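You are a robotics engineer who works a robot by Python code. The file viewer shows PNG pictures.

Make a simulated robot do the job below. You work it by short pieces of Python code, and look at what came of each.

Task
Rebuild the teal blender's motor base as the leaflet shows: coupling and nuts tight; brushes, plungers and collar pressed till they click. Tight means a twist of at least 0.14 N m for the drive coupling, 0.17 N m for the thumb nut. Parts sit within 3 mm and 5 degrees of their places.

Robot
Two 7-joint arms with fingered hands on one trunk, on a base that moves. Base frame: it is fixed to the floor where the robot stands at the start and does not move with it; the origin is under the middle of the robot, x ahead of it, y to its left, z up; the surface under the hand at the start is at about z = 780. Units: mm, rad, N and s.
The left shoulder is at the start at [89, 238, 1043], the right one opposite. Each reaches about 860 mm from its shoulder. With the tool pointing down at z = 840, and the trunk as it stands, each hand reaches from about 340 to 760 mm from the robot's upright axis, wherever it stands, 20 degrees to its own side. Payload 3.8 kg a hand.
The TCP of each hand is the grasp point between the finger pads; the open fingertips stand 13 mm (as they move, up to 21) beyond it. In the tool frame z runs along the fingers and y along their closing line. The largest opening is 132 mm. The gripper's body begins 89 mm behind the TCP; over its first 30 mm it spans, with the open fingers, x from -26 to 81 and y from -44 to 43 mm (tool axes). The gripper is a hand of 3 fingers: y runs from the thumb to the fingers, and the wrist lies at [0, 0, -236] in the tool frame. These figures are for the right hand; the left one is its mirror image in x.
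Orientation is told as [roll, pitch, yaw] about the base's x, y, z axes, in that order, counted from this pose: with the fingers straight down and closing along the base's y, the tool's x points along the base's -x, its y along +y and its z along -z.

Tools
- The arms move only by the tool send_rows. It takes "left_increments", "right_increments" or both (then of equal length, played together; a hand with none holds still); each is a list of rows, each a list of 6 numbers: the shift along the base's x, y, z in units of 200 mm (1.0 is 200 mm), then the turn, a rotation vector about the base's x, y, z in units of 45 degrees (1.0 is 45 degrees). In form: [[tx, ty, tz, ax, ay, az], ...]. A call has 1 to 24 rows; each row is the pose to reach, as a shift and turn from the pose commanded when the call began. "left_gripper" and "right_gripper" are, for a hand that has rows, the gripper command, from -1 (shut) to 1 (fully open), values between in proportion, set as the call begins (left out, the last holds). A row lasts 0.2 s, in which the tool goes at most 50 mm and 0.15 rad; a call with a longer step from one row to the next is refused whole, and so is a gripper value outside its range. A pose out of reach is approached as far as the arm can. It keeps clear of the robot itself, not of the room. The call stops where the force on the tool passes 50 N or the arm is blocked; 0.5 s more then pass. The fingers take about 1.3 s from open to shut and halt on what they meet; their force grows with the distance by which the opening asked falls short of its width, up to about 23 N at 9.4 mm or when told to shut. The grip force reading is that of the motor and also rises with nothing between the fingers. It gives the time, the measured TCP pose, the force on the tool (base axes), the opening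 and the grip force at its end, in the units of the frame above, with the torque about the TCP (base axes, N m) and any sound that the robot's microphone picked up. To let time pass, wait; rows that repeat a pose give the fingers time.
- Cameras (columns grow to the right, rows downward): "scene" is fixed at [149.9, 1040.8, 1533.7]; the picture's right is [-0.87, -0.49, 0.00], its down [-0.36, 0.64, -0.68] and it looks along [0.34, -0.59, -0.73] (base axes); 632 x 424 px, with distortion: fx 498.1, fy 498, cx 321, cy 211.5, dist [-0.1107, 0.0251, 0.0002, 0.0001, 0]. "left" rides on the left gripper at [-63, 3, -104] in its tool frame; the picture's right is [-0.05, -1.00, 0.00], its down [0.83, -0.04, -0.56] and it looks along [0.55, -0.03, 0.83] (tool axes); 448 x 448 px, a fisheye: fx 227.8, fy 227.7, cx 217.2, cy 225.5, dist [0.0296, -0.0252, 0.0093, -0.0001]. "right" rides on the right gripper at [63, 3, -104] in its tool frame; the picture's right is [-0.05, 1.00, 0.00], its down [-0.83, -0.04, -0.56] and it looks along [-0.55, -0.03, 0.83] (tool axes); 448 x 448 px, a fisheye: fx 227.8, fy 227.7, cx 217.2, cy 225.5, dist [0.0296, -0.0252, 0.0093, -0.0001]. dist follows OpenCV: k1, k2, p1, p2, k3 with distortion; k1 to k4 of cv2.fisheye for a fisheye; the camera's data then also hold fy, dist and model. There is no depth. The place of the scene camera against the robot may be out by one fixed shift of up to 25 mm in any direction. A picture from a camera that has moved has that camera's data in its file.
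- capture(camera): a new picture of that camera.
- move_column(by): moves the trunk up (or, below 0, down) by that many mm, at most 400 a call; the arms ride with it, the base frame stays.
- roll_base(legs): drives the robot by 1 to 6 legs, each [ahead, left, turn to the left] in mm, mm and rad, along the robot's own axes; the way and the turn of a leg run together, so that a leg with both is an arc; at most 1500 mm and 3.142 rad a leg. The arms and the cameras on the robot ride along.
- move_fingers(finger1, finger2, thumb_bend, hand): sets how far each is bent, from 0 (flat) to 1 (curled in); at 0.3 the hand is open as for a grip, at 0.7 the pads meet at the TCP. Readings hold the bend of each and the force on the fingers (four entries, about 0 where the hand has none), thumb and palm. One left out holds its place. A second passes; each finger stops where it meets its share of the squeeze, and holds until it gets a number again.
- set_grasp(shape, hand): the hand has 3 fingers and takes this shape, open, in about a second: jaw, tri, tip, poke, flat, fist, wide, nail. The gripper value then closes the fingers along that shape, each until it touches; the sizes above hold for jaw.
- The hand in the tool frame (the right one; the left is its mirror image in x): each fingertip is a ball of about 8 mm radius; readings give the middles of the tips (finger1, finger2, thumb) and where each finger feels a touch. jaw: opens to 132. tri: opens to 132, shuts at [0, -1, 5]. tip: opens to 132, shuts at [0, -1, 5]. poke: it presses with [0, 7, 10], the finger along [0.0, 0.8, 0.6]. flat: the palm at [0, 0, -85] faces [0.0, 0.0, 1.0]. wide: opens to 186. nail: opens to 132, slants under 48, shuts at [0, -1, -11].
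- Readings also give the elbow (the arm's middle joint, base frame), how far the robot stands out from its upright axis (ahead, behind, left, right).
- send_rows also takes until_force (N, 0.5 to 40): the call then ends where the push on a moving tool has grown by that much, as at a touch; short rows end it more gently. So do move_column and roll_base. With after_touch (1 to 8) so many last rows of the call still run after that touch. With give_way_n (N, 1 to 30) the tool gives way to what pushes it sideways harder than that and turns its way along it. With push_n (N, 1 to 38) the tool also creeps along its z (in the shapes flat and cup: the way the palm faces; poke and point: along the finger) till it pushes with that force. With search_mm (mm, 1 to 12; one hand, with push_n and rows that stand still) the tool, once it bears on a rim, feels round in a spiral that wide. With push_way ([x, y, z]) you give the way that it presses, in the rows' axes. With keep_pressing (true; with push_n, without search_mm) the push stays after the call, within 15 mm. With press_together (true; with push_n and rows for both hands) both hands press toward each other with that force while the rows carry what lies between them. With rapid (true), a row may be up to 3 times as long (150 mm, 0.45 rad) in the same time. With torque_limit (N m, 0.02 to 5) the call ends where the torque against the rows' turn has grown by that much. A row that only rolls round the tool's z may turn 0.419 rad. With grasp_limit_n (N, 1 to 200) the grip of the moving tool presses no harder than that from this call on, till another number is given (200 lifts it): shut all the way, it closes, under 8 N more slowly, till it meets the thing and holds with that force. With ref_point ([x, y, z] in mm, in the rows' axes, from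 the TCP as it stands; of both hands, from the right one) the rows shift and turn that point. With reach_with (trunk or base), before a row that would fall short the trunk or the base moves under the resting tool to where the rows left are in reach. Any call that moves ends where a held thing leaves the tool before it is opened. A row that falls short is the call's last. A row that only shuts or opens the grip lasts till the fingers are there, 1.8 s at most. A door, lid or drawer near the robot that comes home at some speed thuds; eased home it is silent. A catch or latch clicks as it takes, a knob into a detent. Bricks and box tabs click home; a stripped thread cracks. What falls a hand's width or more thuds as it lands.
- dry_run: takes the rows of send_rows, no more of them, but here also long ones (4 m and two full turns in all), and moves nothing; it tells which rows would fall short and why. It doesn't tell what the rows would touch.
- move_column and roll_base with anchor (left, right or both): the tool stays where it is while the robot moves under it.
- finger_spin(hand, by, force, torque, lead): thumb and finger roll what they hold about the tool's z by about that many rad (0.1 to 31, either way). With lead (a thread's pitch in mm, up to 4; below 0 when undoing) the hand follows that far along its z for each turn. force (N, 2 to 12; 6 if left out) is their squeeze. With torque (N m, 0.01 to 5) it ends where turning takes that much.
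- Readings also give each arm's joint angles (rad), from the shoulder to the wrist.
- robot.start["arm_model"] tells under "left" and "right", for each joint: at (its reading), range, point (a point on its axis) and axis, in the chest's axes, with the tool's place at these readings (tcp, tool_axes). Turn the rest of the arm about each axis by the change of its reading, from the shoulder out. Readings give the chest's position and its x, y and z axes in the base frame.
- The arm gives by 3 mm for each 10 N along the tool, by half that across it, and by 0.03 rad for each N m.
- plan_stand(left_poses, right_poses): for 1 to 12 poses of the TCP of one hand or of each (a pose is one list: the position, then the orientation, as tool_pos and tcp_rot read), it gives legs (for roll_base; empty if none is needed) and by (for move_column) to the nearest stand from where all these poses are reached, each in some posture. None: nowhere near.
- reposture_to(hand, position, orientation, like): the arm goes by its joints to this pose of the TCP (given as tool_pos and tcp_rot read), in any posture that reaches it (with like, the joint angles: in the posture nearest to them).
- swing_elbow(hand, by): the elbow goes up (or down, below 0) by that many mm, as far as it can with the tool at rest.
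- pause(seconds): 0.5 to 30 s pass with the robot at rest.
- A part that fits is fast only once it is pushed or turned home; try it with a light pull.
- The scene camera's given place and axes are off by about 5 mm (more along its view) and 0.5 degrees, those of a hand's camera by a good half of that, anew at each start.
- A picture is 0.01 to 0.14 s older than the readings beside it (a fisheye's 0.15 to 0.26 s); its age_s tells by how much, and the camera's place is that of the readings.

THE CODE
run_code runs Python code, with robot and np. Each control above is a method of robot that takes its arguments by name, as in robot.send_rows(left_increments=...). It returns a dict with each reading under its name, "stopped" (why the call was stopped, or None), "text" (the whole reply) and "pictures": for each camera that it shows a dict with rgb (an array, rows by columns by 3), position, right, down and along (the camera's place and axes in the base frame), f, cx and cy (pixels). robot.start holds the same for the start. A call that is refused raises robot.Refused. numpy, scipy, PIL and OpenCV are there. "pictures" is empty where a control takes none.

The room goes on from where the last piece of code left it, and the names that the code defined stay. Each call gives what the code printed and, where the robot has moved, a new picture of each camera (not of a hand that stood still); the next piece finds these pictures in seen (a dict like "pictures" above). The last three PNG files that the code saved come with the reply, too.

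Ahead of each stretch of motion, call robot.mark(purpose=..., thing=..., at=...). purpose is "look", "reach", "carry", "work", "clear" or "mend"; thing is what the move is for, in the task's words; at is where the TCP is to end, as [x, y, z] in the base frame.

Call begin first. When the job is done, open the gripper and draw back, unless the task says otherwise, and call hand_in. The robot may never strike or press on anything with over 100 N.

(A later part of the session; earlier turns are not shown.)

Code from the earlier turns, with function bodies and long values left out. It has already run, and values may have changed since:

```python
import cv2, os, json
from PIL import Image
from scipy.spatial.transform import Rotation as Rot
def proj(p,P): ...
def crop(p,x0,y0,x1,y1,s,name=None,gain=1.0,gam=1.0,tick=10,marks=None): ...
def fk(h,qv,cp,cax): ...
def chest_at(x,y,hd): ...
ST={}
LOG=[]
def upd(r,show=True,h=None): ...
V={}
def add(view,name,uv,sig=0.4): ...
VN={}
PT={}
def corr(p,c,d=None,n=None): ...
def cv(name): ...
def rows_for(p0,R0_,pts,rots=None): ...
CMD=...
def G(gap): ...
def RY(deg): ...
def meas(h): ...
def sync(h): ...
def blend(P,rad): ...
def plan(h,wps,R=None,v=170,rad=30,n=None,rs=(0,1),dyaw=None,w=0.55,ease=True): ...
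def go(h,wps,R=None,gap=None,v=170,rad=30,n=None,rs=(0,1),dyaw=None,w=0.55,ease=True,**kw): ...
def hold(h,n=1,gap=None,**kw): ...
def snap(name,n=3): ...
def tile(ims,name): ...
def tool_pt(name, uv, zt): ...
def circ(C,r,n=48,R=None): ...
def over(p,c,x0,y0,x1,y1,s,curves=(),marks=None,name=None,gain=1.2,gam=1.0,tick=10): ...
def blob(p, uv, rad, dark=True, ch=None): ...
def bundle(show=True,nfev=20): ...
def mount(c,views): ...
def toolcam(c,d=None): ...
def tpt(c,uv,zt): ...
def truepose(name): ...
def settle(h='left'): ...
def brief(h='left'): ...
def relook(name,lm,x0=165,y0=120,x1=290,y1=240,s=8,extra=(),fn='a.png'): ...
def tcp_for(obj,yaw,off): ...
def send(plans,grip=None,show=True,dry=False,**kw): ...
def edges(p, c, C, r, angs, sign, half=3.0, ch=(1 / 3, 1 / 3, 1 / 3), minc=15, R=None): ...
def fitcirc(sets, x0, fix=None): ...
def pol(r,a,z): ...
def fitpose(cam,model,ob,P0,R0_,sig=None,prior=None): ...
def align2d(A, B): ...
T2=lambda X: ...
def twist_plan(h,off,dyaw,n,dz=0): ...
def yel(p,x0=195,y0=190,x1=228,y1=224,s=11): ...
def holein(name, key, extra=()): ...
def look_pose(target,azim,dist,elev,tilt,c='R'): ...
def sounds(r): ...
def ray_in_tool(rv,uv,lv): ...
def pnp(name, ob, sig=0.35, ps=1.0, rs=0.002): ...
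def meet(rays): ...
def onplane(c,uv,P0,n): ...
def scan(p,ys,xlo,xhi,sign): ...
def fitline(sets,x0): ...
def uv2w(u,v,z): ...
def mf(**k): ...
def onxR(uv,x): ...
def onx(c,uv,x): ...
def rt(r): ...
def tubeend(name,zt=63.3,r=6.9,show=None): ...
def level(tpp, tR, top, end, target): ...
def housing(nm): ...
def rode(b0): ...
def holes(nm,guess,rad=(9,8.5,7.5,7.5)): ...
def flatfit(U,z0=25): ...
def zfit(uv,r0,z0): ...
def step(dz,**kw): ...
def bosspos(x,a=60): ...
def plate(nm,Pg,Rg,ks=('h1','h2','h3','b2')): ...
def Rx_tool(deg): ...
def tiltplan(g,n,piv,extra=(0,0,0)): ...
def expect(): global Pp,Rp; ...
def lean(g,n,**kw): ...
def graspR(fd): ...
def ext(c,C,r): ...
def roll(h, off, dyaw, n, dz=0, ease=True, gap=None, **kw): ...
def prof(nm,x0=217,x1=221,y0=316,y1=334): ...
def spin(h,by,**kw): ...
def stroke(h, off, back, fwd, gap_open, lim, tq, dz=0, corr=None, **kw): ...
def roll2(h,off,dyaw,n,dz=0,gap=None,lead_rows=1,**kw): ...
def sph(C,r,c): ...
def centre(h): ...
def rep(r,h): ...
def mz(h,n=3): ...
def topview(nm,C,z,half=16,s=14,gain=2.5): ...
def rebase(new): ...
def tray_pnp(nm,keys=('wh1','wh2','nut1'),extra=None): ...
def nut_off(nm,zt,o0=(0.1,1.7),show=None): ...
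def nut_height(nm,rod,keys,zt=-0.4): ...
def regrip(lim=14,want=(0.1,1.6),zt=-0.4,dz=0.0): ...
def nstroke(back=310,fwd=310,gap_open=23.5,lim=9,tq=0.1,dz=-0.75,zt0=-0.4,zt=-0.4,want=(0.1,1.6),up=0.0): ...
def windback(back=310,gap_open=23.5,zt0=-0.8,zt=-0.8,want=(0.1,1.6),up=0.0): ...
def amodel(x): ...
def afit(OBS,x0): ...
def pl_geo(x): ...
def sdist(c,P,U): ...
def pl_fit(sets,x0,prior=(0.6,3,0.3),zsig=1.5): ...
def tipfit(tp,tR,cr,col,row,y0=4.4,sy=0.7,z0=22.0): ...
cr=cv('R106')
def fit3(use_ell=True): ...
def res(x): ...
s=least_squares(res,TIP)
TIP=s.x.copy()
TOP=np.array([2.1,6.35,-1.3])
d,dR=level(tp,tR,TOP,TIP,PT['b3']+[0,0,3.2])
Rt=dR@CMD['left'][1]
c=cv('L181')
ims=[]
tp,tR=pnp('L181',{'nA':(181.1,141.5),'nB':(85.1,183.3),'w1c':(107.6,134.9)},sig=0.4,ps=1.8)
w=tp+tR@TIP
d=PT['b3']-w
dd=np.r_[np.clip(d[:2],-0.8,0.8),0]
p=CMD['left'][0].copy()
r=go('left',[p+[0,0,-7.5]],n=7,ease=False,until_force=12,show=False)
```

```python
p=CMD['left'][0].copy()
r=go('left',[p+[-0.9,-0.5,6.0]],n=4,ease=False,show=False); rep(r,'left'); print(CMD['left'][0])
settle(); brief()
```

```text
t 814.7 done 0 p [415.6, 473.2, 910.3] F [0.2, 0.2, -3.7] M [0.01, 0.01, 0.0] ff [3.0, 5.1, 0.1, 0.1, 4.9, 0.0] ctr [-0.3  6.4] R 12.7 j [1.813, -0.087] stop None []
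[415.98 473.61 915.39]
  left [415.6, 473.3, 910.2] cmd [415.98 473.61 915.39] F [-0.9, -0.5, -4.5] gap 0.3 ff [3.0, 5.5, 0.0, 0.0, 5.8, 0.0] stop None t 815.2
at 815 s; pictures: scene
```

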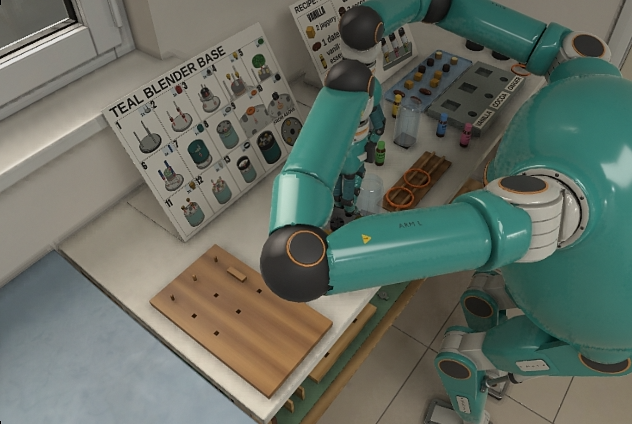

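```python
cs=cv('S17')
# leaflet plane
A0=np.array([645,210,781.]); A1=np.array([705,623,781.]); eu=(A0-A1)/np.linalg.norm(A0-A1); nh=np.array([eu[1],-eu[0],0]); nh*=np.sign(nh[0]); ev=nh*0.5+np.array([0,0,0.866])
def leaf(nm,u0,u1,v0,v1,s=4):
    U,W=np.meshgrid(np.arange(u0,u1,1/s),np.arange(v1,v0,-1/s)); P=A1+U.reshape(-1,1)*eu+W.reshape(-1,1)*ev
    uv=proj(cv(nm),P).astype(np.float32).reshape(U.shape+(2,)); return np.clip(cv2.remap(V[nm]['flt'].astype(np.float32),uv[...,0],uv[...,1],cv2.INTER_CUBIC)*1.15,0,255).astype(np.uint8)
tgt=A1+260*eu+50*ev; sc=[]
for nm in V:
    if nm[0]=='S' or 'flt' not in V[nm]: continue
    try:
        c=cv(nm); u=proj(c,np.array([tgt,tgt+20*eu,tgt+20*ev]))
        if np.dot(tgt-c['position'],c['along'])>0 and 30<u[0,0]<420 and 20<u[0,1]<360: sc.append((abs(np.cross(u[1]-u[0],u[2]-u[0])),nm,u[0].round()))
    except Exception as e: pass
sc.sort(key=lambda x:-x[0]); print(sc[:12])
ims=[leaf(n,150,420,0,110,4) for n in ['S17']+[x[1] for x in sc[:2]]]
Image.fromarray(np.concatenate(ims,0)).save('a.png')
C0=np.array([571,233,815.]); sc=[]
for nm in V:
    if nm[0]=='S' or 'flt' not in V[nm]: continue
    c=cv(nm); u=proj(c,circ(C0,59,12))
    if np.dot(C0-c['position'],c['along'])>0 and u.min()>5 and u[:,0].max()<443 and u[:,1].max()<365: sc.append((cv2.contourArea(u.astype(np.float32)),nm,u.mean(0).round()))
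sc.sort(key=lambda x:-x[0]); print(sc[:15])
```

```text
[(np.float64(853.4970606742314), 'L15', array([401., 156.])), (np.float64(552.3776602547591), 'L14', array([363., 134.])), (np.float64(238.36600807151376), 'R78', array([ 34., 145.])), (np.float64(238.362715951392), 'R82', array([ 34., 145.])), (np.float64(238.36153893582028), 'R81', array([ 34., 145.])), (np.float64(238.33867964246073), 'R80', array([ 34., 145.])), (np.float64(238.27715257995348), 'R76', array([ 34., 145.])), (np.float64(238.27558252738055), 'R86', array([ 34., 145.])), (np.float64(238.2719805084028), 'R77', array([ 34., 145.])), (np.float64(237.93467415063745), 'R85', array([ 34., 146.])), (np.float64(237.86190350725204), 'R84', array([ 34., 146.])), (np.float64(237.83495419354625), 'R83', array([ 34., 145.]))]
[(17957.95669722335, 'R23', array([ 78., 118.])), (17943.487699305762, 'R22', array([ 78., 118.])), (17943.349808769613, 'R20', array([ 78., 118.])), (17943.349808769613, 'R21', array([ 78., 118.])), (17943.332763971546, 'R19', array([ 78., 118.])), (5705.617515980266, 'R28', array([292., 198.])), (5292.242320161313, 'L15', array([287., 316.])), (5248.218272956554, 'L14', array([279., 282.])), (4021.0339007986477, 'R4', array([261., 154.])), (4015.710832605837, 'R5', array([261., 154.])), (4014.4601074829698, 'R3', array([261., 155.])), (2233.146637723563, 'L220', array([ 47., 254.])), (2209.6780022128223, 'L218', array([ 47., 257.])), (2205.0976533400826, 'L159', array([386., 261.])), (2200.4754696705786, 'L216', array([ 47., 254.]))]
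at 815 s; pictures: a.png
```

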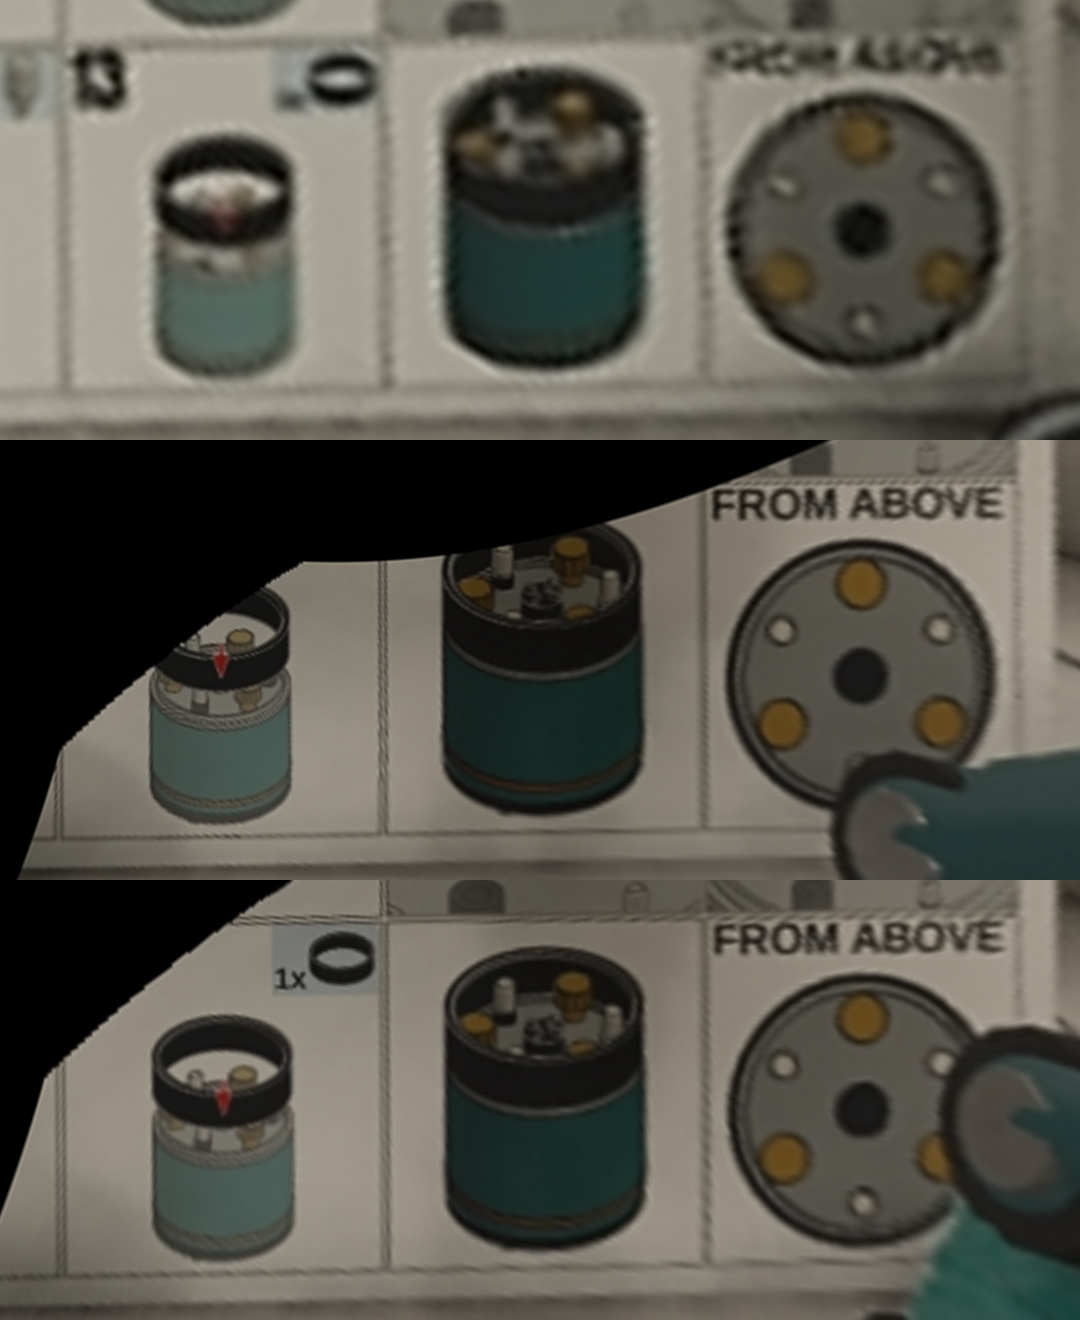

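```python
ims=[]
for nm in ['L15','R23','R28','L178']:
    c=cv(nm); u=proj(c,np.r_[circ(C0,62,24),circ(C0-[0,0,34],62,24)]); m=u.mean(0); h=int(np.abs(u-m).max()+4)
    x0=max(0,int(m[0])-h); y0=max(0,int(m[1])-h); x0=min(x0,448-2*h)
    im=crop(V[nm],x0,y0,x0+2*h,y0+2*h,max(1,round(700/(2*h))),None,gain=1.3,gam=0.7,tick=20); ims.append(cv2.resize(im,(700,700)))
Image.fromarray(np.concatenate([np.concatenate(ims[:2],1),np.concatenate(ims[2:],1)],0)).save('a.png')
```

```text
at 815 s; pictures: a.png
```

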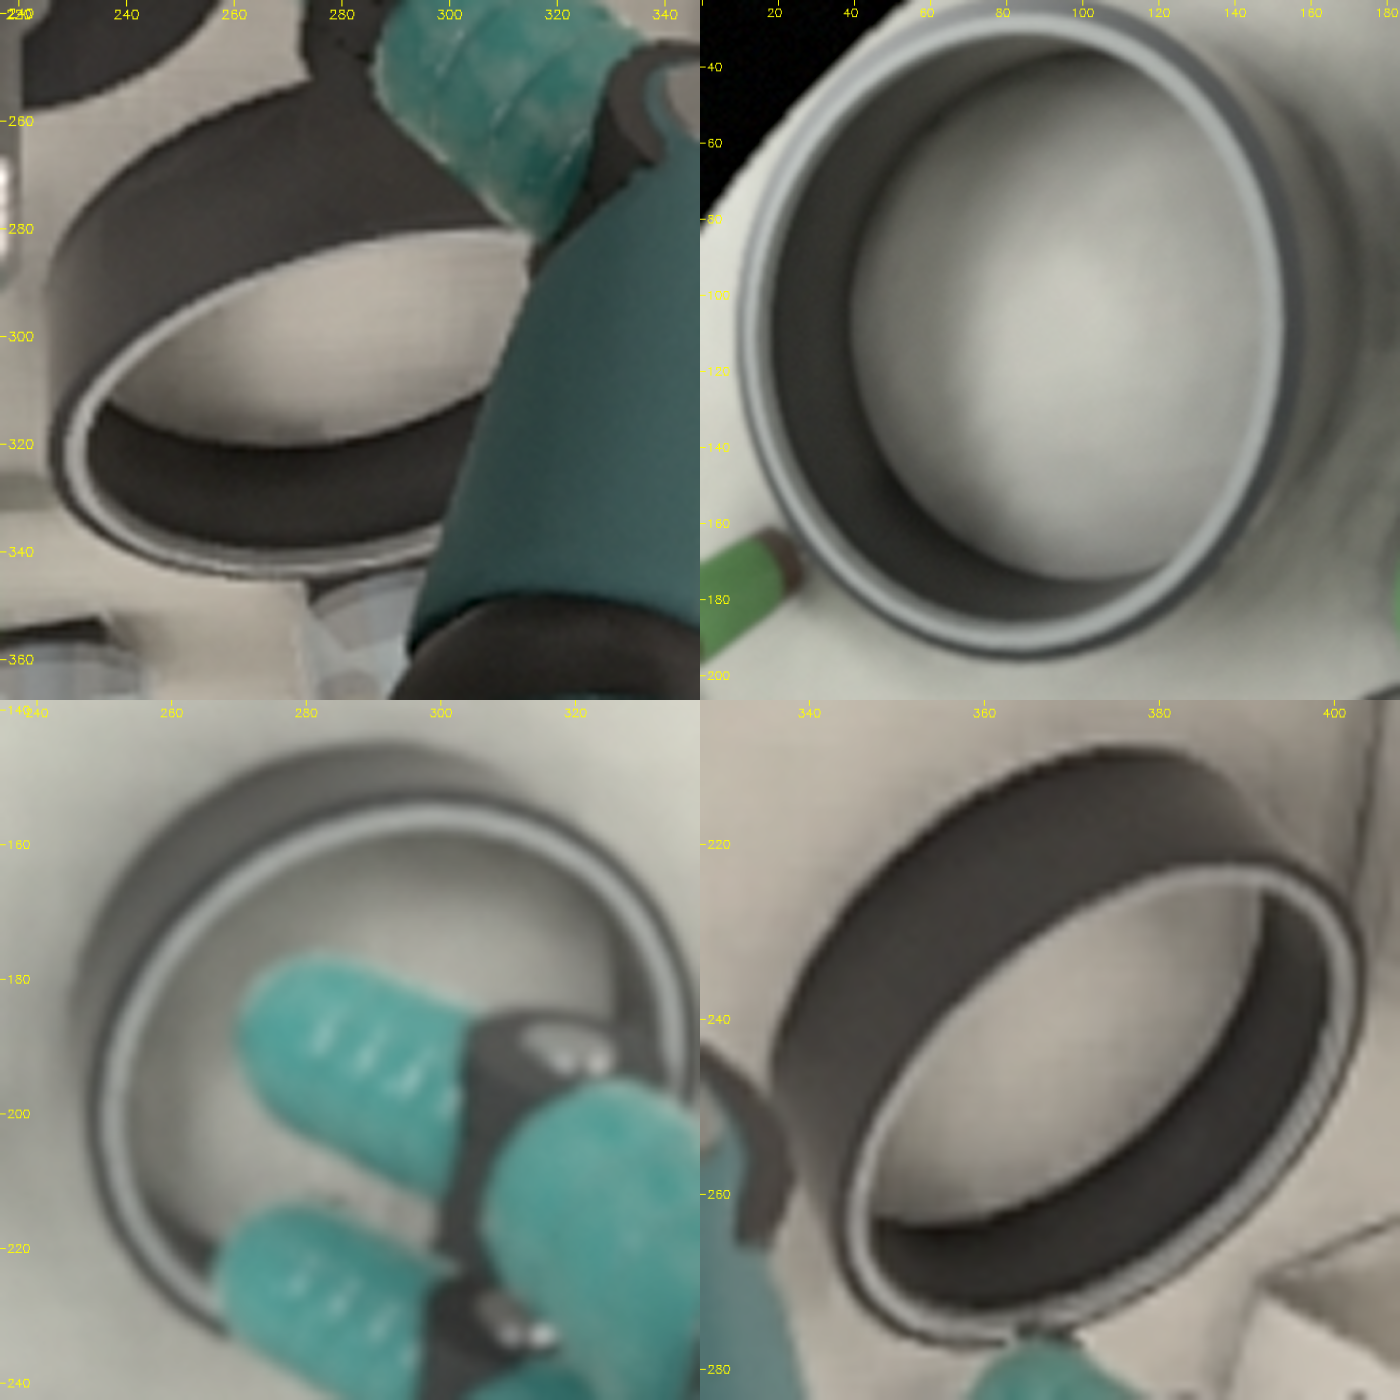

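```python
sets=[]; 
for nm,angs in [('L179',np.arange(0,360,8)),('S17',np.arange(0,360,8)),('R23',np.arange(0,360,8)),('R28',np.arange(0,360,8)),('L15',np.arange(0,360,8))]:
    c=cv(nm); p=V[nm]; g=p['flt'].mean(2).astype(np.float32); out=[]
    # ridge of the grey trim
    x0=[571,233,815,54.5]
    for it in range(2):
        out=[]
        for a in np.radians(angs):
            dv=np.array([np.cos(a),np.sin(a),0]); t=np.arange(-5,5.01,0.1) if it==0 else np.arange(-3,3.01,0.1); Pp=proj(c,np.array(x0[:3])+(x0[3]+t[:,None])*dv).astype(np.float32)
            if Pp.min()<1 or Pp.max()>446: continue
            w=cv2.remap(g,Pp[None,:,0],Pp[None,:,1],cv2.INTER_CUBIC)[0]; i=np.argmax(w)
            if 8<i<len(t)-9 and w[i]-max(w[:i].min(),w[i:].min())>12: out.append(Pp[i])
        out=np.array(out)
        if len(out)<6: break
        x0,e=fitcirc([(c,out)],x0,{2:815})
    print(nm,len(out),np.round(x0,2),round(e,2),c['position'].round()); sets.append((c,out))
print(fitcirc([s_ for s_ in sets if len(s_[1])>6],[571,233,815,54.5]))
for e in LOG:
    for h in ['left','right']:
        gp=e.get(h+'_finger_gap')
        if gp and 105<gp<122 and sum(e[h+'_finger forces'])>8: print(e['time_s'],h,gp,e[h+'_tool_pos'],np.round(np.degrees(e[h+'_tcp_rot'])),e[h+'_fingertips'],[l for l in e['text'].split('\n') if 'shape' in l or 'grasp' in l][:2])
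```

```text
L179 24 [573.91 234.91 815.    54.6 ] 0.55 [ 445.  535. 1044.]
S17 10 [569.59 234.69 815.    57.1 ] 0.54 [ 149. 1043. 1553.]
R23 44 [577.64 236.15 815.    55.1 ] 0.14 [670. 224. 947.]
R28 28 [576.83 234.7  815.    54.94] 0.14 [ 457.  333. 1059.]
L15 23 [574.14 238.15 815.    53.91] 0.23 [608. 436. 933.]
(array([575.61, 235.6 , 813.7 ,  55.22]), np.float64(2.1076694165082173))
243.0 left 117.8 [585.5, 529.3, 850.6] [  0.  -0. -50.] [[-12.6, 65.6, 6.2], [11.9, 64.7, 6.1], [0.6, -68.1, 4.6]] ['left_shape: tip', 'right_shape: tip']
246.6 left 115.8 [420.7, 521.1, 976.7] [  0.  -0. -50.] [[-12.6, 65.6, 6.2], [12.0, 63.6, 5.2], [0.3, -67.2, 4.1]] ['left_shape: tip', 'right_shape: tip']
249.0 left 115.8 [424.1, 519.6, 876.9] [  0.  -1. -49.] [[-12.6, 65.6, 6.2], [12.0, 63.6, 5.2], [0.3, -67.2, 4.1]] ['left_shape: tip', 'right_shape: tip']
251.0 left 114.8 [420.8, 520.6, 863.8] [  0.  -0. -49.] [[-12.5, 65.3, 4.9], [13.1, 65.6, 5.2], [0.3, -67.2, 4.1]] ['left_shape: tip', 'right_shape: tip']
285.5 right 116.1 [604.7, -415.8, 791.7] [  0.   0. -63.] [[12.5, 65.8, 4.8], [-11.7, 65.9, 5.0], [-0.1, -66.7, 4.1]] ['left_shape: tip', 'right_shape: tip']
286.9 right 115.3 [604.5, -415.9, 792.0] [  0.   0. -63.] [[12.6, 65.4, 4.9], [-12.1, 64.8, 5.4], [-0.5, -66.8, 4.4]] ['left_shape: tip', 'right_shape: tip']
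287.8 right 115.3 [604.5, -415.9, 792.1] [  0.   0. -63.] [[12.6, 65.4, 4.9], [-12.1, 64.8, 5.4], [-0.5, -66.8, 4.4]] ['left_shape: tip', 'right_shape: tip']
379.9 right 111.1 [554.5, -432.0, 797.2] [-1. 11. -8.] [[11.9, 63.3, 5.3], [-12.6, 63.8, 5.3], [-0.1, -67.3, 4.3]] ['left_shape: tip', 'right_shape: tip']
381.2 right 111.0 [557.5, -429.4, 821.3] [-1. 11. -8.] [[11.9, 63.3, 5.3], [-11.6, 63.2, 5.7], [-0.1, -67.3, 4.3]] ['left_shape: tip', 'right_shape: tip']
383.6 right 111.0 [551.1, -401.8, 944.0] [ 0.  0. -0.] [[11.9, 63.3, 5.3], [-11.6, 63.2, 5.7], [-0.1, -67.3, 4.3]] ['left_shape: tip', 'right_shape: tip']
391.8 right 110.8 [414.7, 519.4, 911.0] [ 0.  1. 14.] [[11.9, 63.3, 5.3], [-11.6, 63.2, 5.7], [-0.1, -67.3, 4.3]] ['left_shape: nail', 'right_shape: tip']
393.2 right 110.3 [420.1, 521.8, 908.0] [ 0.  1. 14.] [[11.9, 63.3, 5.3], [-11.6, 63.2, 5.7], [-0.1, -67.3, 4.3]] ['left_shape: nail', 'right_shape: tip']
395.2 right 109.9 [419.3, 520.6, 888.7] [ 0.  1. 14.] [[11.9, 63.3, 5.3], [-11.6, 63.2, 5.7], [-0.1, -67.3, 4.3]] ['left_shape: nail', 'right_shape: tip']
at 815 s; pictures: none, as the robot has not moved
```

```python
p=CMD['left'][0].copy()
robot.mark(purpose='clear',thing='third plunger',at=(p+[0,0,28]).tolist())
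P=p+np.array([[0,0,z] for z in [-1.5,-1.5,3,13,28]])
r=send({'left':(P,np.zeros((5,3)))},{'left':G(18)},show=False); rep(r,'left')
CC=np.array([575.5,235.5,814.])
p=CMD['left'][0].copy(); q=CMD['right'][0].copy()
tL=np.array([392,700,925.]); tRr=np.r_[CC[:2],858]
robot.mark(purpose='reach',thing='collar',at=tRr.tolist())
pl=plan('left',[p+[0,8,12],[402,610,956],tL],RY(97),170,30,None,(0,1),None,0.55,True)
n=len(pl[0])
pr=plan('right',[[555,255,925],tRr],RY(30),170,30,n,(0,1),None,0.55,True)
print(n)
send({'left':pl,'right':pr},dry=True)
```

```text
t 816.5 done 0 p [416.3, 473.6, 939.9] F [-0.3, 0.0, 0.5] M [0.06, -0.03, 0.0] ff [0.0, 0.1, 0.1, 0.0, 0.0, 0.1] ctr [-0.1  1.4] R 19.5 j [1.833, -0.101] stop None []
19
every row is in reach
left fingertips at the last pose, as now bent (base frame): [[373.0, 710.0, 916.0], [377.0, 686.0, 917.0], [410.0, 702.0, 917.0]]
right fingertips at the last pose, as now bent (base frame): [[554.0, 248.0, 848.0], [575.0, 260.0, 849.0], [588.0, 214.0, 850.0]]
at 816 s; pictures: scene, left
```

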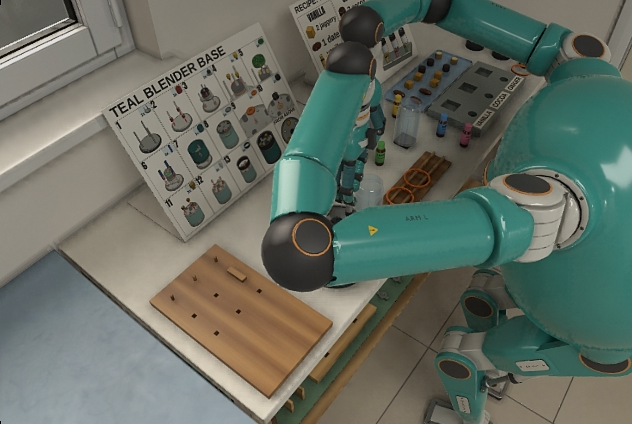

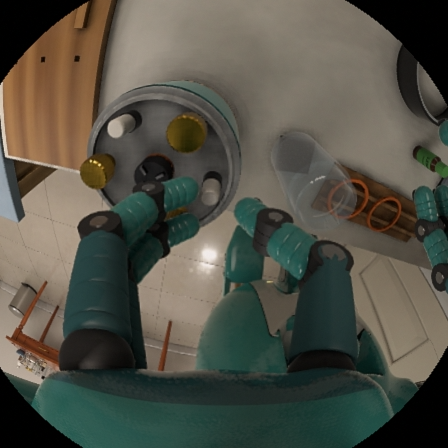

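```python
snap('R110',5); VN['R110']=VN['R98']
PT['w3']=np.r_[PT['b3'][:2],914.]
over(V['R110'],cv('R110'),185,295,285,375,10,[circ(PT['nA'],11,24),circ(PT['w3'],6.15,24),circ(PT['nC'],11,24),circ(PT['b3'],6,24)],name='b.png',gain=1.3)
tL=np.array([392,700,945.])
pl=plan('left',[p+[0,8,12],[402,610,958],tL],RY(97),170,30,None,(0,1),None,0.55,True)
n=len(pl[0])
pr=plan('right',[[555,255,925],tRr],RY(30),170,30,n,(0,1),None,0.55,True)
r=send({'left':pl,'right':pr},{'right':G(132)},show=False); rep(r,'left'); rep(r,'right')
settle(); brief('left'); brief('right'); snap('L182',6); snap('R111',6); snap('S19',6)
c=cv('R111')
over(V['R111'],c,80,60,360,340,4,[circ(CC,55,90),circ(CC,59,90),circ(CC-[0,0,33],56,90)],name='a.png',gain=1.2,tick=20)
```

```text
t 820.6 done 0 p [392.6, 700.0, 941.7] F [-0.3, -0.3, -0.4] M [-0.01, -0.02, 0.01] ff [0.0, 0.0, 0.0, 0.0, 0.0, 0.1] ctr [-0.1  1.4] R 19.5 j [1.553, 0.527] stop None []
t 820.6 done 0 p [577.2, 234.4, 854.6] F [-0.2, 0.0, 0.6] M [-0.01, -0.01, 0.04] ff [0.0, 0.1, 0.0, 0.0, 0.0, 0.1] ctr [0.6 0.1] R 75.4 j [-1.613, -0.841] stop None []
  left [392.6, 700.0, 941.6] cmd [392. 700. 945.] F [0.0, -1.1, -0.5] gap 17.1 ff [0.0, 0.0, 0.1, 0.0, 0.1, 0.0] stop None t 821.1
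  right [577.1, 234.5, 854.7] cmd [575.5 235.5 858. ] F [-0.6, 0.4, -0.2] gap 131.7 ff [0.0, 0.1, 0.0, 0.0, 0.0, 0.0] stop None t 821.1
at 821 s; pictures: scene, right, left, b.png, a.png
```

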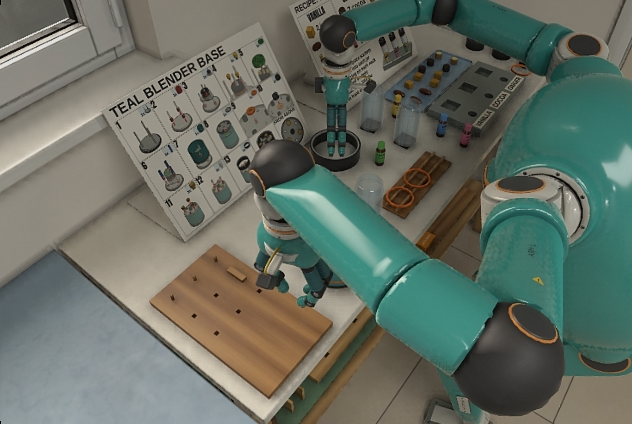

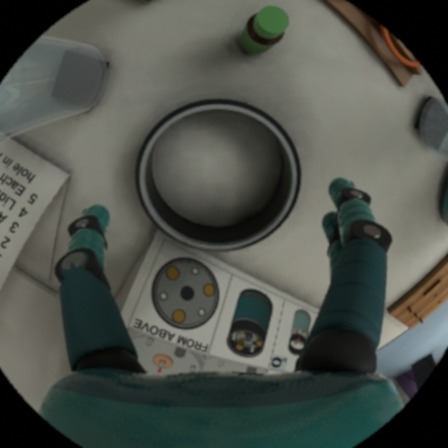

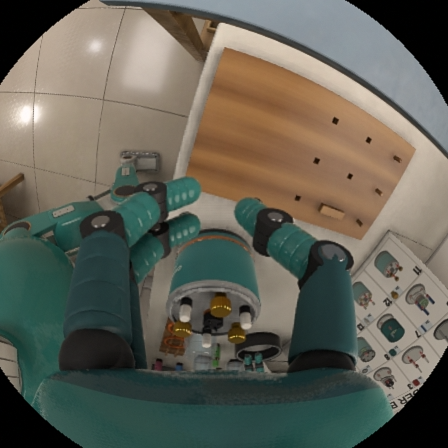

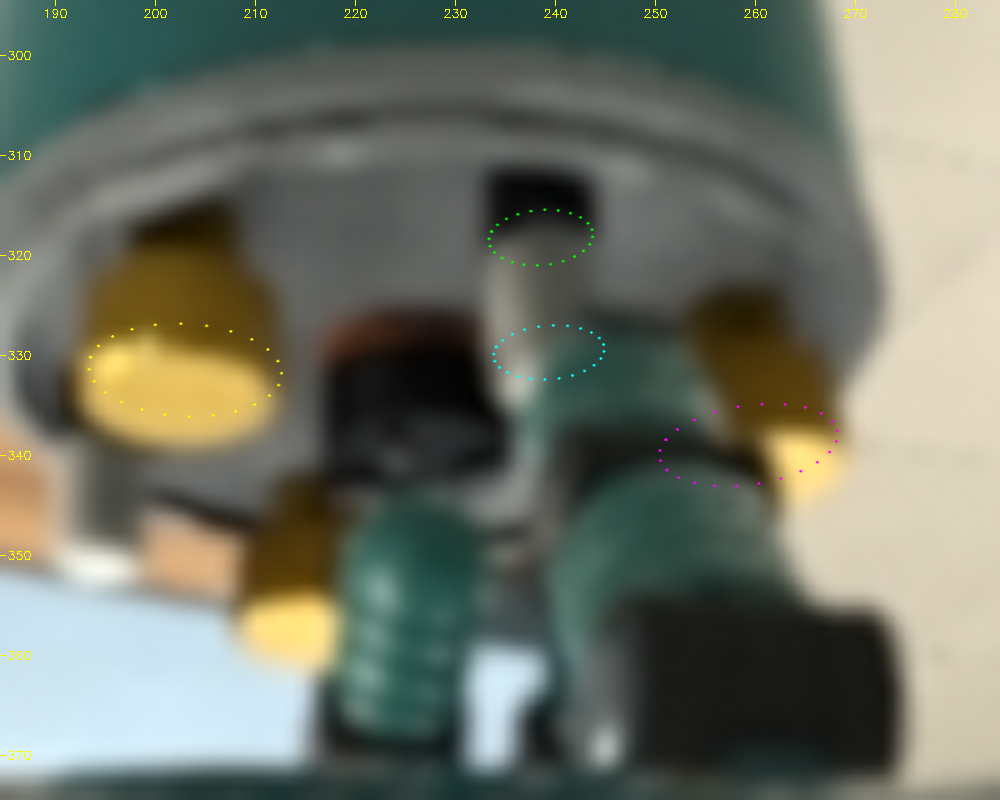

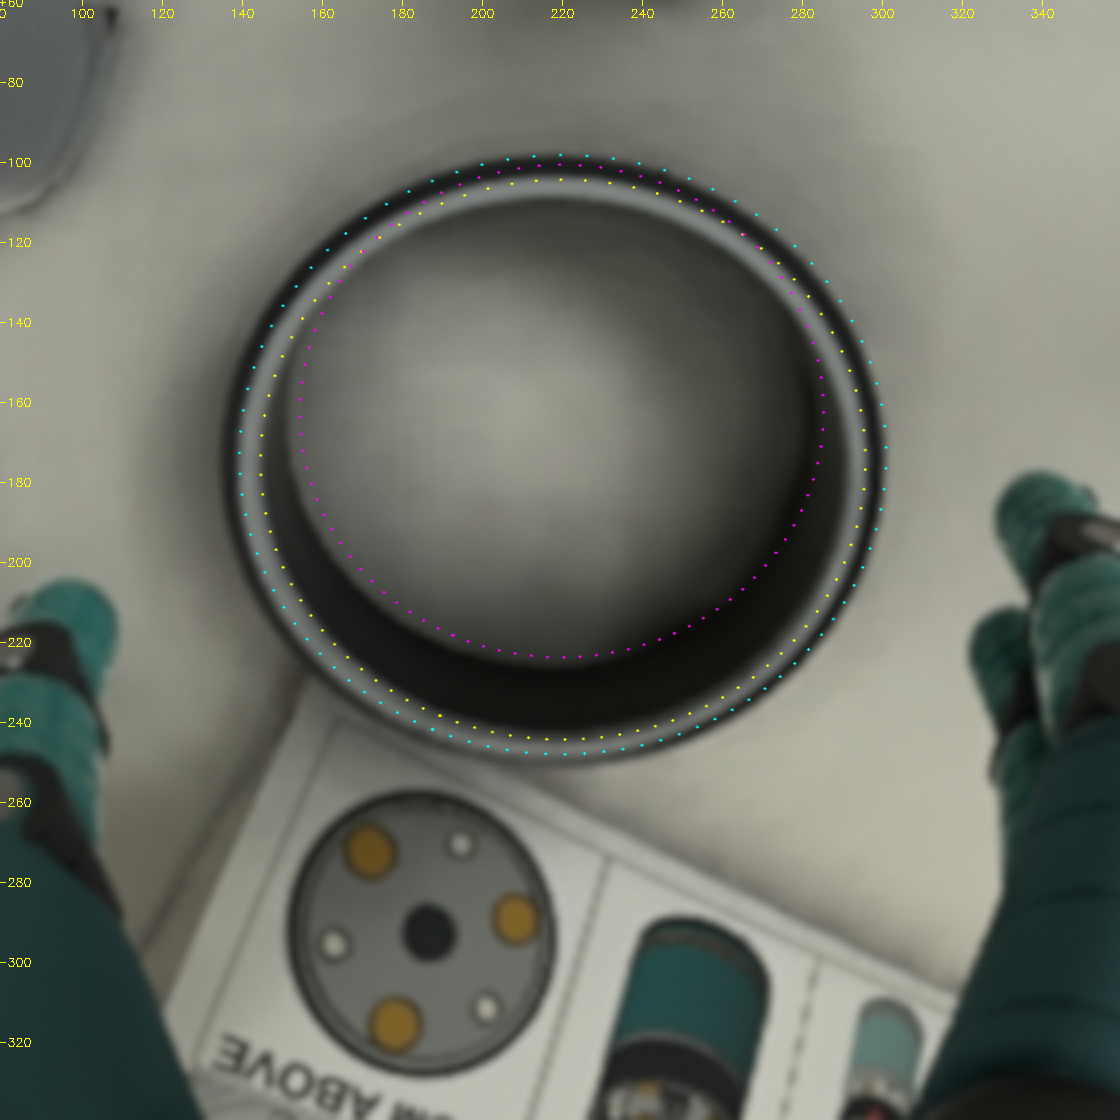

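```python
def ridge(nm,x0,angs=np.arange(0,360,6),R=None,c=None,fix=None):
    c=c or cv(nm); g=V[nm]['flt'].mean(2).astype(np.float32); x0=list(x0)
    for it in range(2):
        out=[]
        for a in np.radians(angs):
            dv=np.array([np.cos(a),np.sin(a),0]); t=np.arange(-5,5.01,0.1) if it==0 else np.arange(-3.5,3.51,0.1); Pp=proj(c,np.array(x0[:3])+(x0[3]+t[:,None])*dv).astype(np.float32)
            if Pp.min()<1 or Pp.max()>446: continue
            w=cv2.remap(g,Pp[None,:,0],Pp[None,:,1],cv2.INTER_CUBIC)[0]; w=cv2.GaussianBlur(w[None],(0,0),4)[0]; i=np.argmax(w)
            if 8<i<len(t)-9 and w[i]-max(w[:i].min(),w[i:].min())>10: out.append(Pp[i])
        out=np.array(out); x0,e=fitcirc([(c,out)],x0,fix)
    return x0,e,out
c=cv('R111')
x,e,Ur=ridge('R111',[576,234,814,55],fix={2:814}); print(x,e,len(Ur))
Eo=edges(V['R111'],c,x[:3],60.3,np.arange(0,360,6),+1,half=3,minc=5); print(len(Eo),fitcirc([(c,Eo)],[*x[:3],60],{2:814}))
Eb=edges(V['R111'],c,np.r_[x[:2],781],56,np.arange(-50,110,6),-1,half=4,minc=4); print(len(Eb),fitcirc([(c,Eb)],[*x[:2],781,56],{2:781}))
tpR,tRR=truepose('R111'); print(tpR,CMD['right'][0],tRR.T@(x[:3]-tpR), ST['right_fingertips'])
print(fitcirc([(c,Ur),sets[2],sets[3]],[576,234,814,55]))
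```

```text
[578.15 234.76 814.    55.8 ] 0.08965829339133877 60
60 (array([578.41, 234.51, 814.  ,  60.91]), np.float64(0.27960213716865917))
17 (array([578.31, 234.31, 781.  ,  56.65]), np.float64(0.18256883926778725))
[577.73 233.09 855.53] [575.5 235.5 858. ] [-1.25  1.36 41.53] [[11.7, 74.6, 4.7], [-11.7, 74.4, 5.2], [-0.5, -75.3, 4.2]]
(array([577.64, 234.77, 815.02,  55.37]), np.float64(0.6655326246815725))
at 821 s; pictures: none, as the robot has not moved
```

```python
q=CMD['right'][0].copy(); d=tRR@np.array([-1.25,1.3,0]); d[2]=0
t=q+d+[0,0,-48.5]
robot.mark(purpose='reach',thing='collar',at=t.tolist())
r=go('right',[q+d+[0,0,-16],t],n=7,show=False); rep(r,'right')
r=hold('right',1,gap=0,grasp_limit_n=14,show=False); rep(r,'right')
settle(); brief('right'); print(ST['right_fingertips']); snap('R112',4)
```

```text
t 822.8 done 0 p [576.8, 237.2, 806.0] F [0.9, 0.1, 0.1] M [0.01, 0.04, -0.01] ff [0.0, 0.1, 0.0, 0.0, 0.0, 0.0] ctr [0.6 0.1] R 75.4 j [-1.536, -0.836] stop None []
t 824.2 done 0 p [576.7, 237.1, 806.2] F [0.0, 0.8, 0.1] M [0.02, 0.04, 0.03] ff [6.6, 7.1, 0.1, 0.0, 13.7, 0.0] ctr [2.6 0.2] R 65.9 j [-1.536, -0.834] stop None []
  right [576.7, 237.3, 806.0] cmd [575.93 237.25 809.5 ] F [-0.4, -0.8, -0.5] gap 113.8 ff [6.8, 7.3, 0.0, 0.0, 14.1, 0.1] stop None t 824.7
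[[12.1, 64.8, 6.4], [-12.0, 64.5, 5.2], [0.0, -66.1, 3.8]]
at 825 s; pictures: scene, right
```

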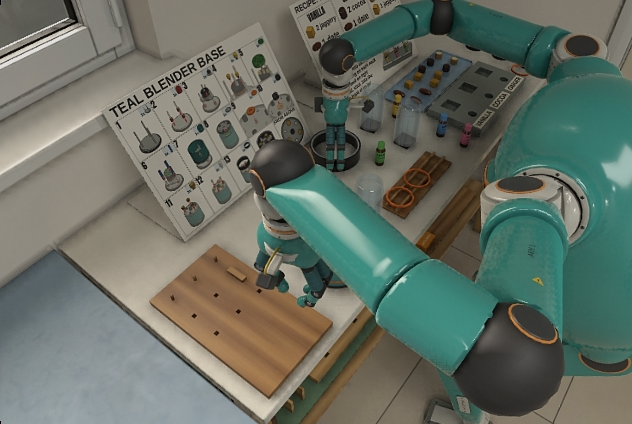

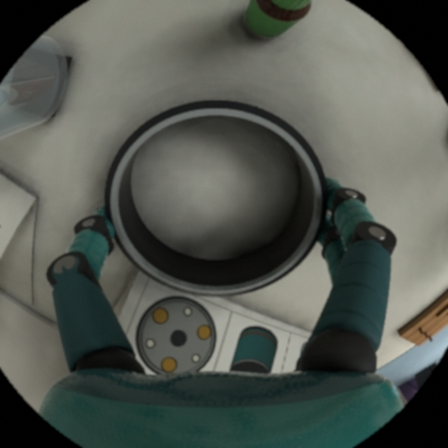

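```python
c=cv('R112'); tpR,tRR=truepose('R112')
x,e,Ur=ridge('R112',[578,235,814,55.6],fix={2:814}); print(x,e,len(Ur), tRR.T@(x[:3]-tpR))
x2,e,_=ridge('R112',[578,235,814,55.6],fix={3:55.4}); print(x2,e, tRR.T@(x2[:3]-tpR))
Eo=edges(V['R112'],c,x[:3],60.3,np.r_[np.arange(-40,95,6),np.arange(145,285,6)],+1,half=3,minc=5); print(len(Eo),fitcirc([(c,Eo)],[*x[:3],60],{2:x2[2]}))
Eb=edges(V['R112'],c,np.r_[x[:2],781],56,np.arange(-40,100,6),-1,half=4,minc=4); print(len(Eb),fitcirc([(c,Eb)],[*x[:2],781,56],{2:781}))
c=cv('L182'); PC=np.array([414.8,520.5,0])
over(V['L182'],c,160,270,270,360,12,[circ(PT['nA'],11,24),circ(PT['nB'],11,24),circ(PT['nC'],11,24),np.r_[circ(PT['w1c'],6.15,16),circ(PT['w2'],6.15,16),circ(PT['w3'],6.15,16)],circ(PC+[0,0,888],59.3,90),circ(PC+[0,0,892.5],55,90)],name='a.png',gain=1.2)
print({k:proj(c,PT[k][None])[0].round(1).tolist() for k in ['nA','nB','nC','w1c','w2','w3']})
```

```text
[576.27 236.45 814.    56.06] 0.5815793462147915 52 [-0.35  0.14 -7.8 ]
[575.6  236.1  815.17  55.4 ] 0.6319553838190966 [ 0.41  0.17 -8.97]
47 (array([575.71, 235.94, 815.17,  60.5 ]), np.float64(0.3464719053727782))
15 (array([575.57, 235.74, 781.  ,  57.16]), np.float64(0.28333874605763315))
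{'nA': [235.7, 340.3], 'nB': [219.1, 312.4], 'nC': [180.7, 334.0], 'w1c': [244.9, 326.6], 'w2': [183.3, 319.1], 'w3': [205.1, 345.6]}
at 825 s; pictures: a.png
```

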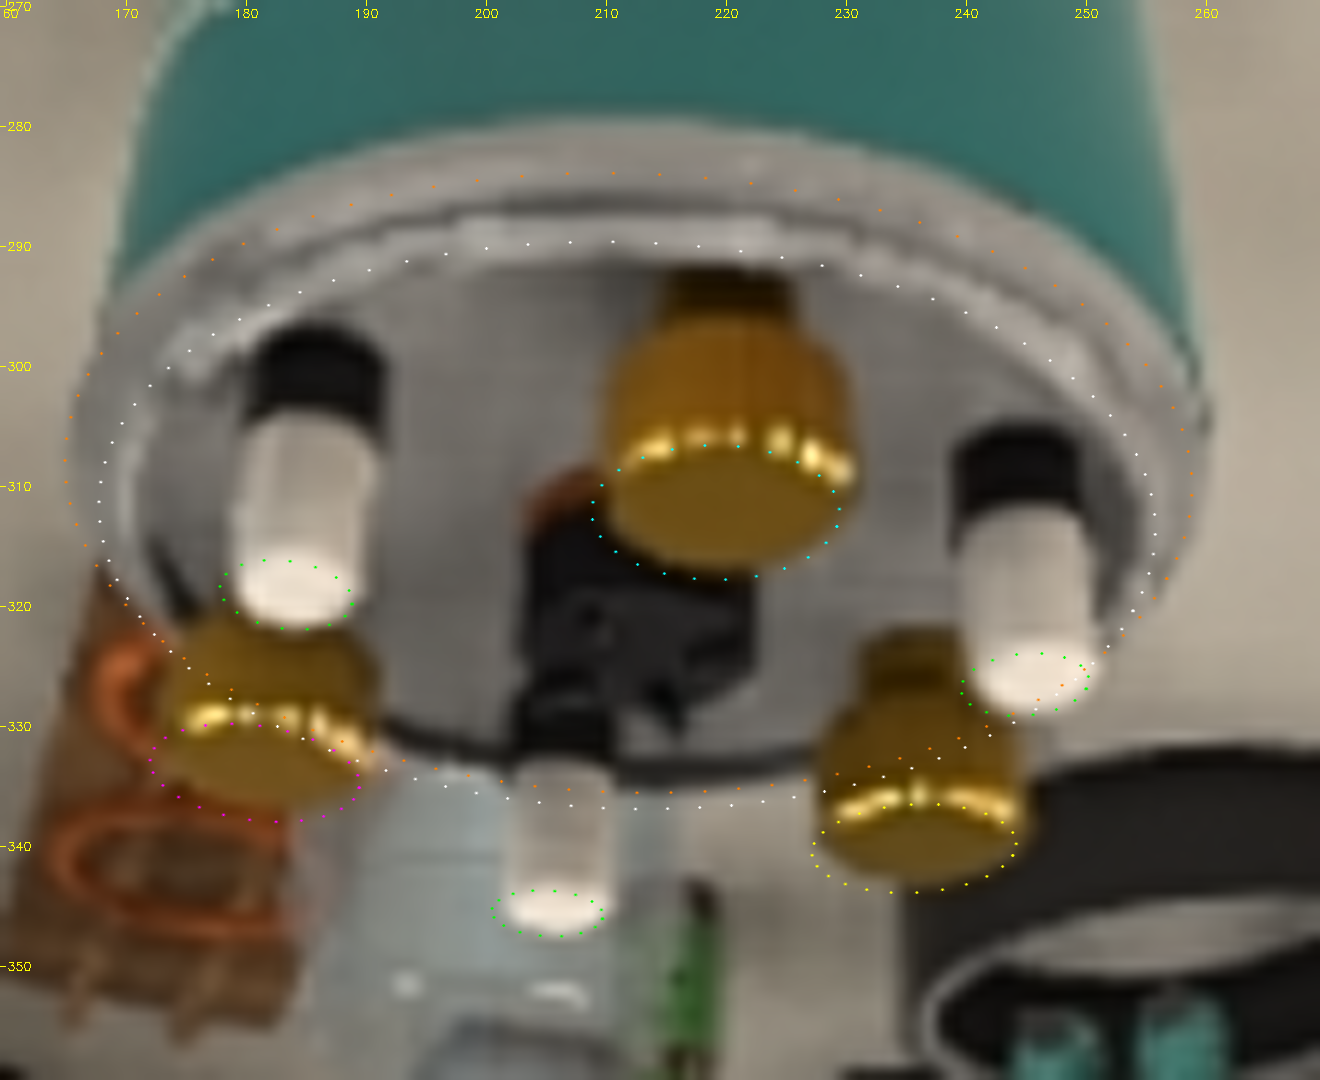

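```python
pnp('L182',{'nA':(236.4,339.5),'nB':(219.8,311.7),'nC':(181.5,333.0),'w1c':(245.6,326.1),'w2':(184.2,318.6),'w3':(205.8,345.1)},sig=0.5,ps=1.8)
q=CMD['right'][0].copy(); t=np.array([414.8,520.5,955.])
robot.mark(purpose='carry',thing='collar onto the top plate',at=[414.8,520.5,916])
r=go('right',[q+[0,0,45],[555,285,955],[430,495,966],t],v=150,rad=45,show=False); rep(r,'right')
settle(); brief('right'); print(ST['right_fingertips']); snap('R113',8); snap('L183',6); VN['L183']=VN['L182']
c=cv('R113')
over(V['R113'],c,90,80,350,320,5,[circ(PT['nA'],11,24),circ(PT['nB'],11,24),circ(PT['nC'],11,24),np.r_[circ(PT['w1c'],6.15,16),circ(PT['w2'],6.15,16),circ(PT['w3'],6.15,16)],circ(PC+[0,0,888],59.3,90),circ(PC+[0,0,892.5],55,90)],name='a.png',gain=1.4,tick=20)
print({k:proj(c,PT[k][None])[0].round(1).tolist() for k in ['nA','nB','nC','w1c','w2','w3']})
```

```text
L182 pnp [-0.72 -0.17  0.79] [-0.03  0.01 -0.01] [-0.1  0.2  0.1 -0.  -0.1  0.4 -0.  -0.2 -0.  -0.2 -0.  -0.1]
t 828.8 done 0 p [415.8, 519.3, 951.6] F [0.1, 0.4, -0.1] M [0.01, 0.0, 0.0] ff [6.9, 7.5, 0.0, 0.0, 14.1, 0.0] ctr [ 0.9 -0.2] R 65.9 j [-1.716, -0.531] stop None []
  right [415.9, 519.1, 951.5] cmd [414.8 520.5 955. ] F [-0.6, -0.2, -0.4] gap 113.8 ff [7.0, 7.4, 0.1, 0.0, 14.1, 0.1] stop None t 829.3
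[[12.1, 64.8, 6.4], [-12.0, 64.5, 5.2], [0.0, -66.1, 3.8]]
{'nA': [170.7, 212.3], 'nB': [263.7, 211.9], 'nC': [216.4, 129.4], 'w1c': [217.9, 235.3], 'w2': [270.7, 160.9], 'w3': [165.0, 160.9]}
at 829 s; pictures: scene, right, a.png
```

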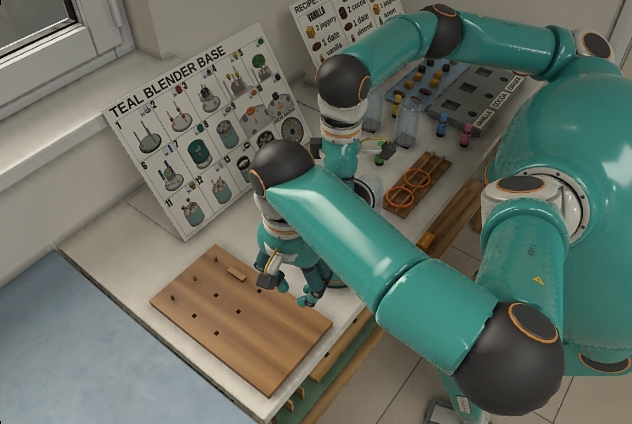

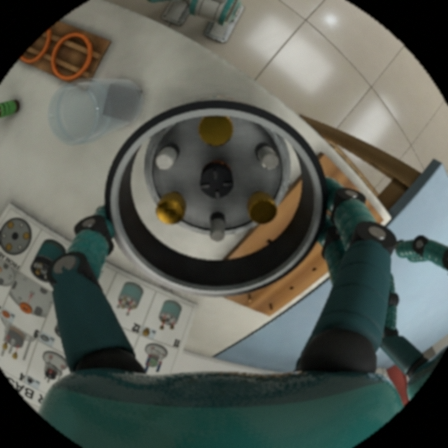

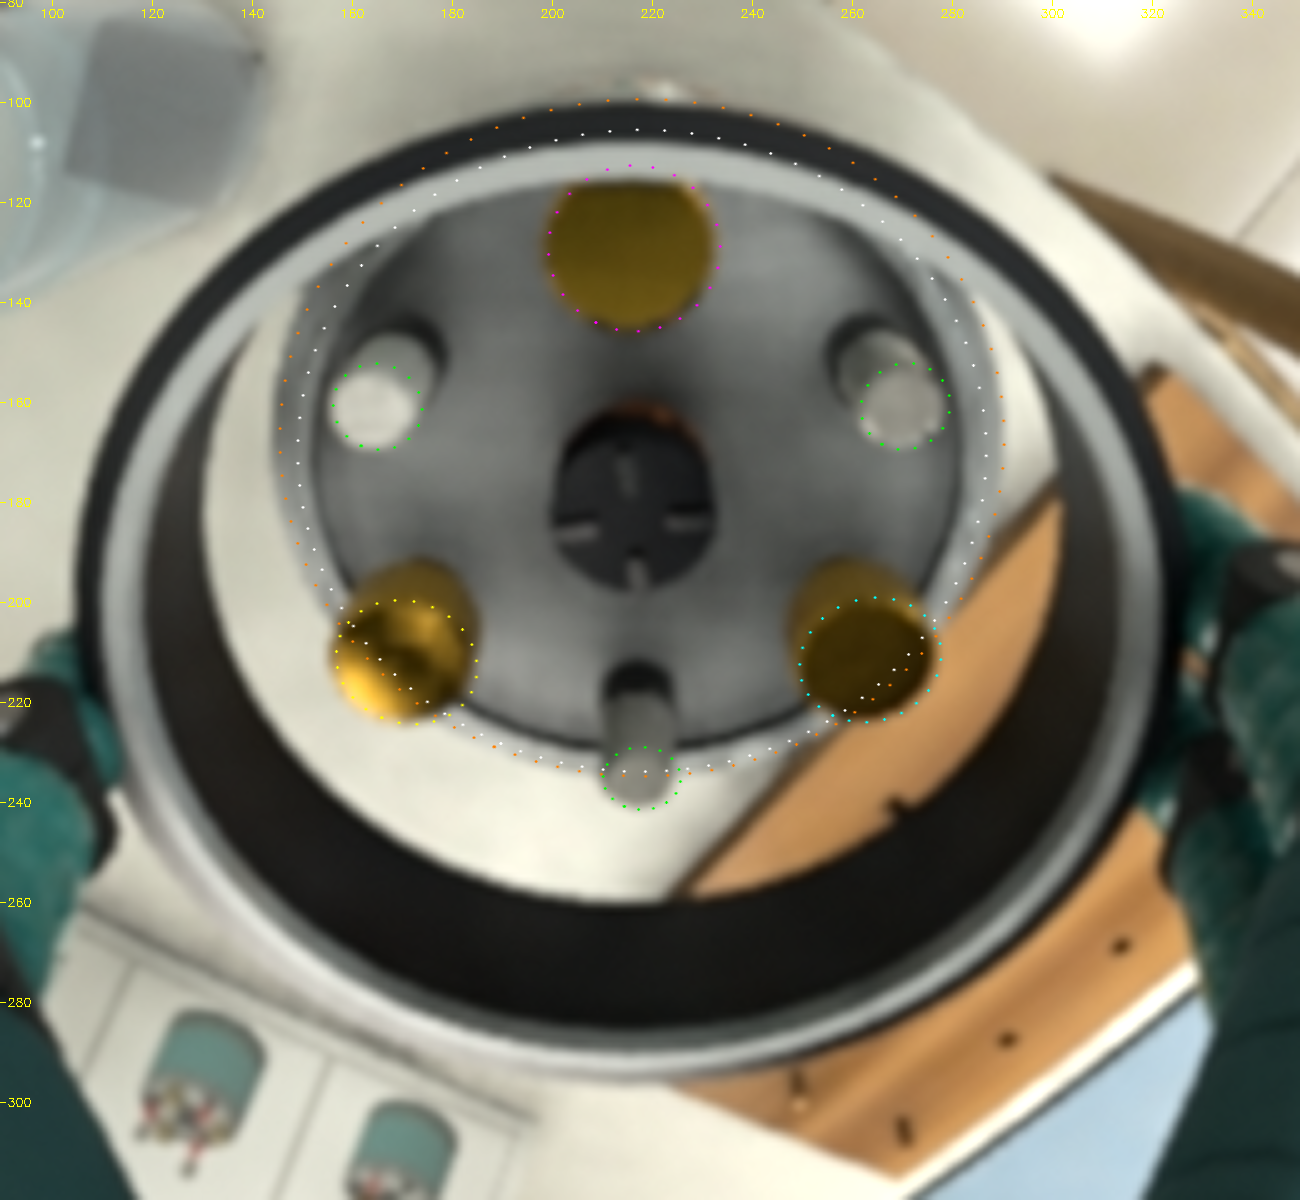

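```python
tpR,tRR=pnp('R113',{'nA':(169.6,211.7),'nB':(262.7,211.3),'nC':(215.2,129.0),'w1c':(217.2,235.0),'w2':(269.9,161.0),'w3':(164.2,161.3)},sig=0.5,ps=3)
print(tpR,CMD['right'][0],np.degrees(Rot.from_matrix(tRR@RY(30).T).as_rotvec()))
cR=cv('R113'); cL=cv('L183')
Ct=tpR+tRR@np.array([0.3,0.1,-8.5]); Cb=tpR+tRR@np.array([0.3,0.1,25.5]); print(Ct,Cb)
Eb=edges(V['R113'],cR,Cb,56.7,np.arange(-60,120,5),-1,half=4,minc=6); print(len(Eb),fitcirc([(cR,Eb)],[*Cb,56.7],{2:Cb[2]}))
Eo=edges(V['R113'],cR,Ct,60.5,np.arange(140,285,5),+1,half=3,minc=6); print(len(Eo),fitcirc([(cR,Eo)],[*Ct,60.5],{2:Ct[2]}))
over(V['L183'],cL,150,275,280,385,10,[circ(Cb,60.5,90),circ(Ct,60.5,90),circ(Cb,56.7,90),circ(PC+[0,0,888],60.3,90)],name='a.png',gain=1.4)
```

```text
R113 pnp [-0.29  0.58  0.31] [ 0.01 -0.01  0.  ] [ 0.3  0.4  0.1  0.3  0.1  0.3 -0.2  0.  -0.3 -0.4 -0.1 -0.5]
[414.33 519.45 952.05] [414.8 520.5 955. ] [-0.14 -0.02  0.07]
[414.02 519.4  960.55] [414.03 519.32 926.55]
36 (array([414.2 , 519.1 , 926.55,  57.44]), np.float64(0.6848025873936525))
28 (array([414.31, 519.6 , 960.55,  60.83]), np.float64(0.11647726555065165))
at 829 s; pictures: a.png
```

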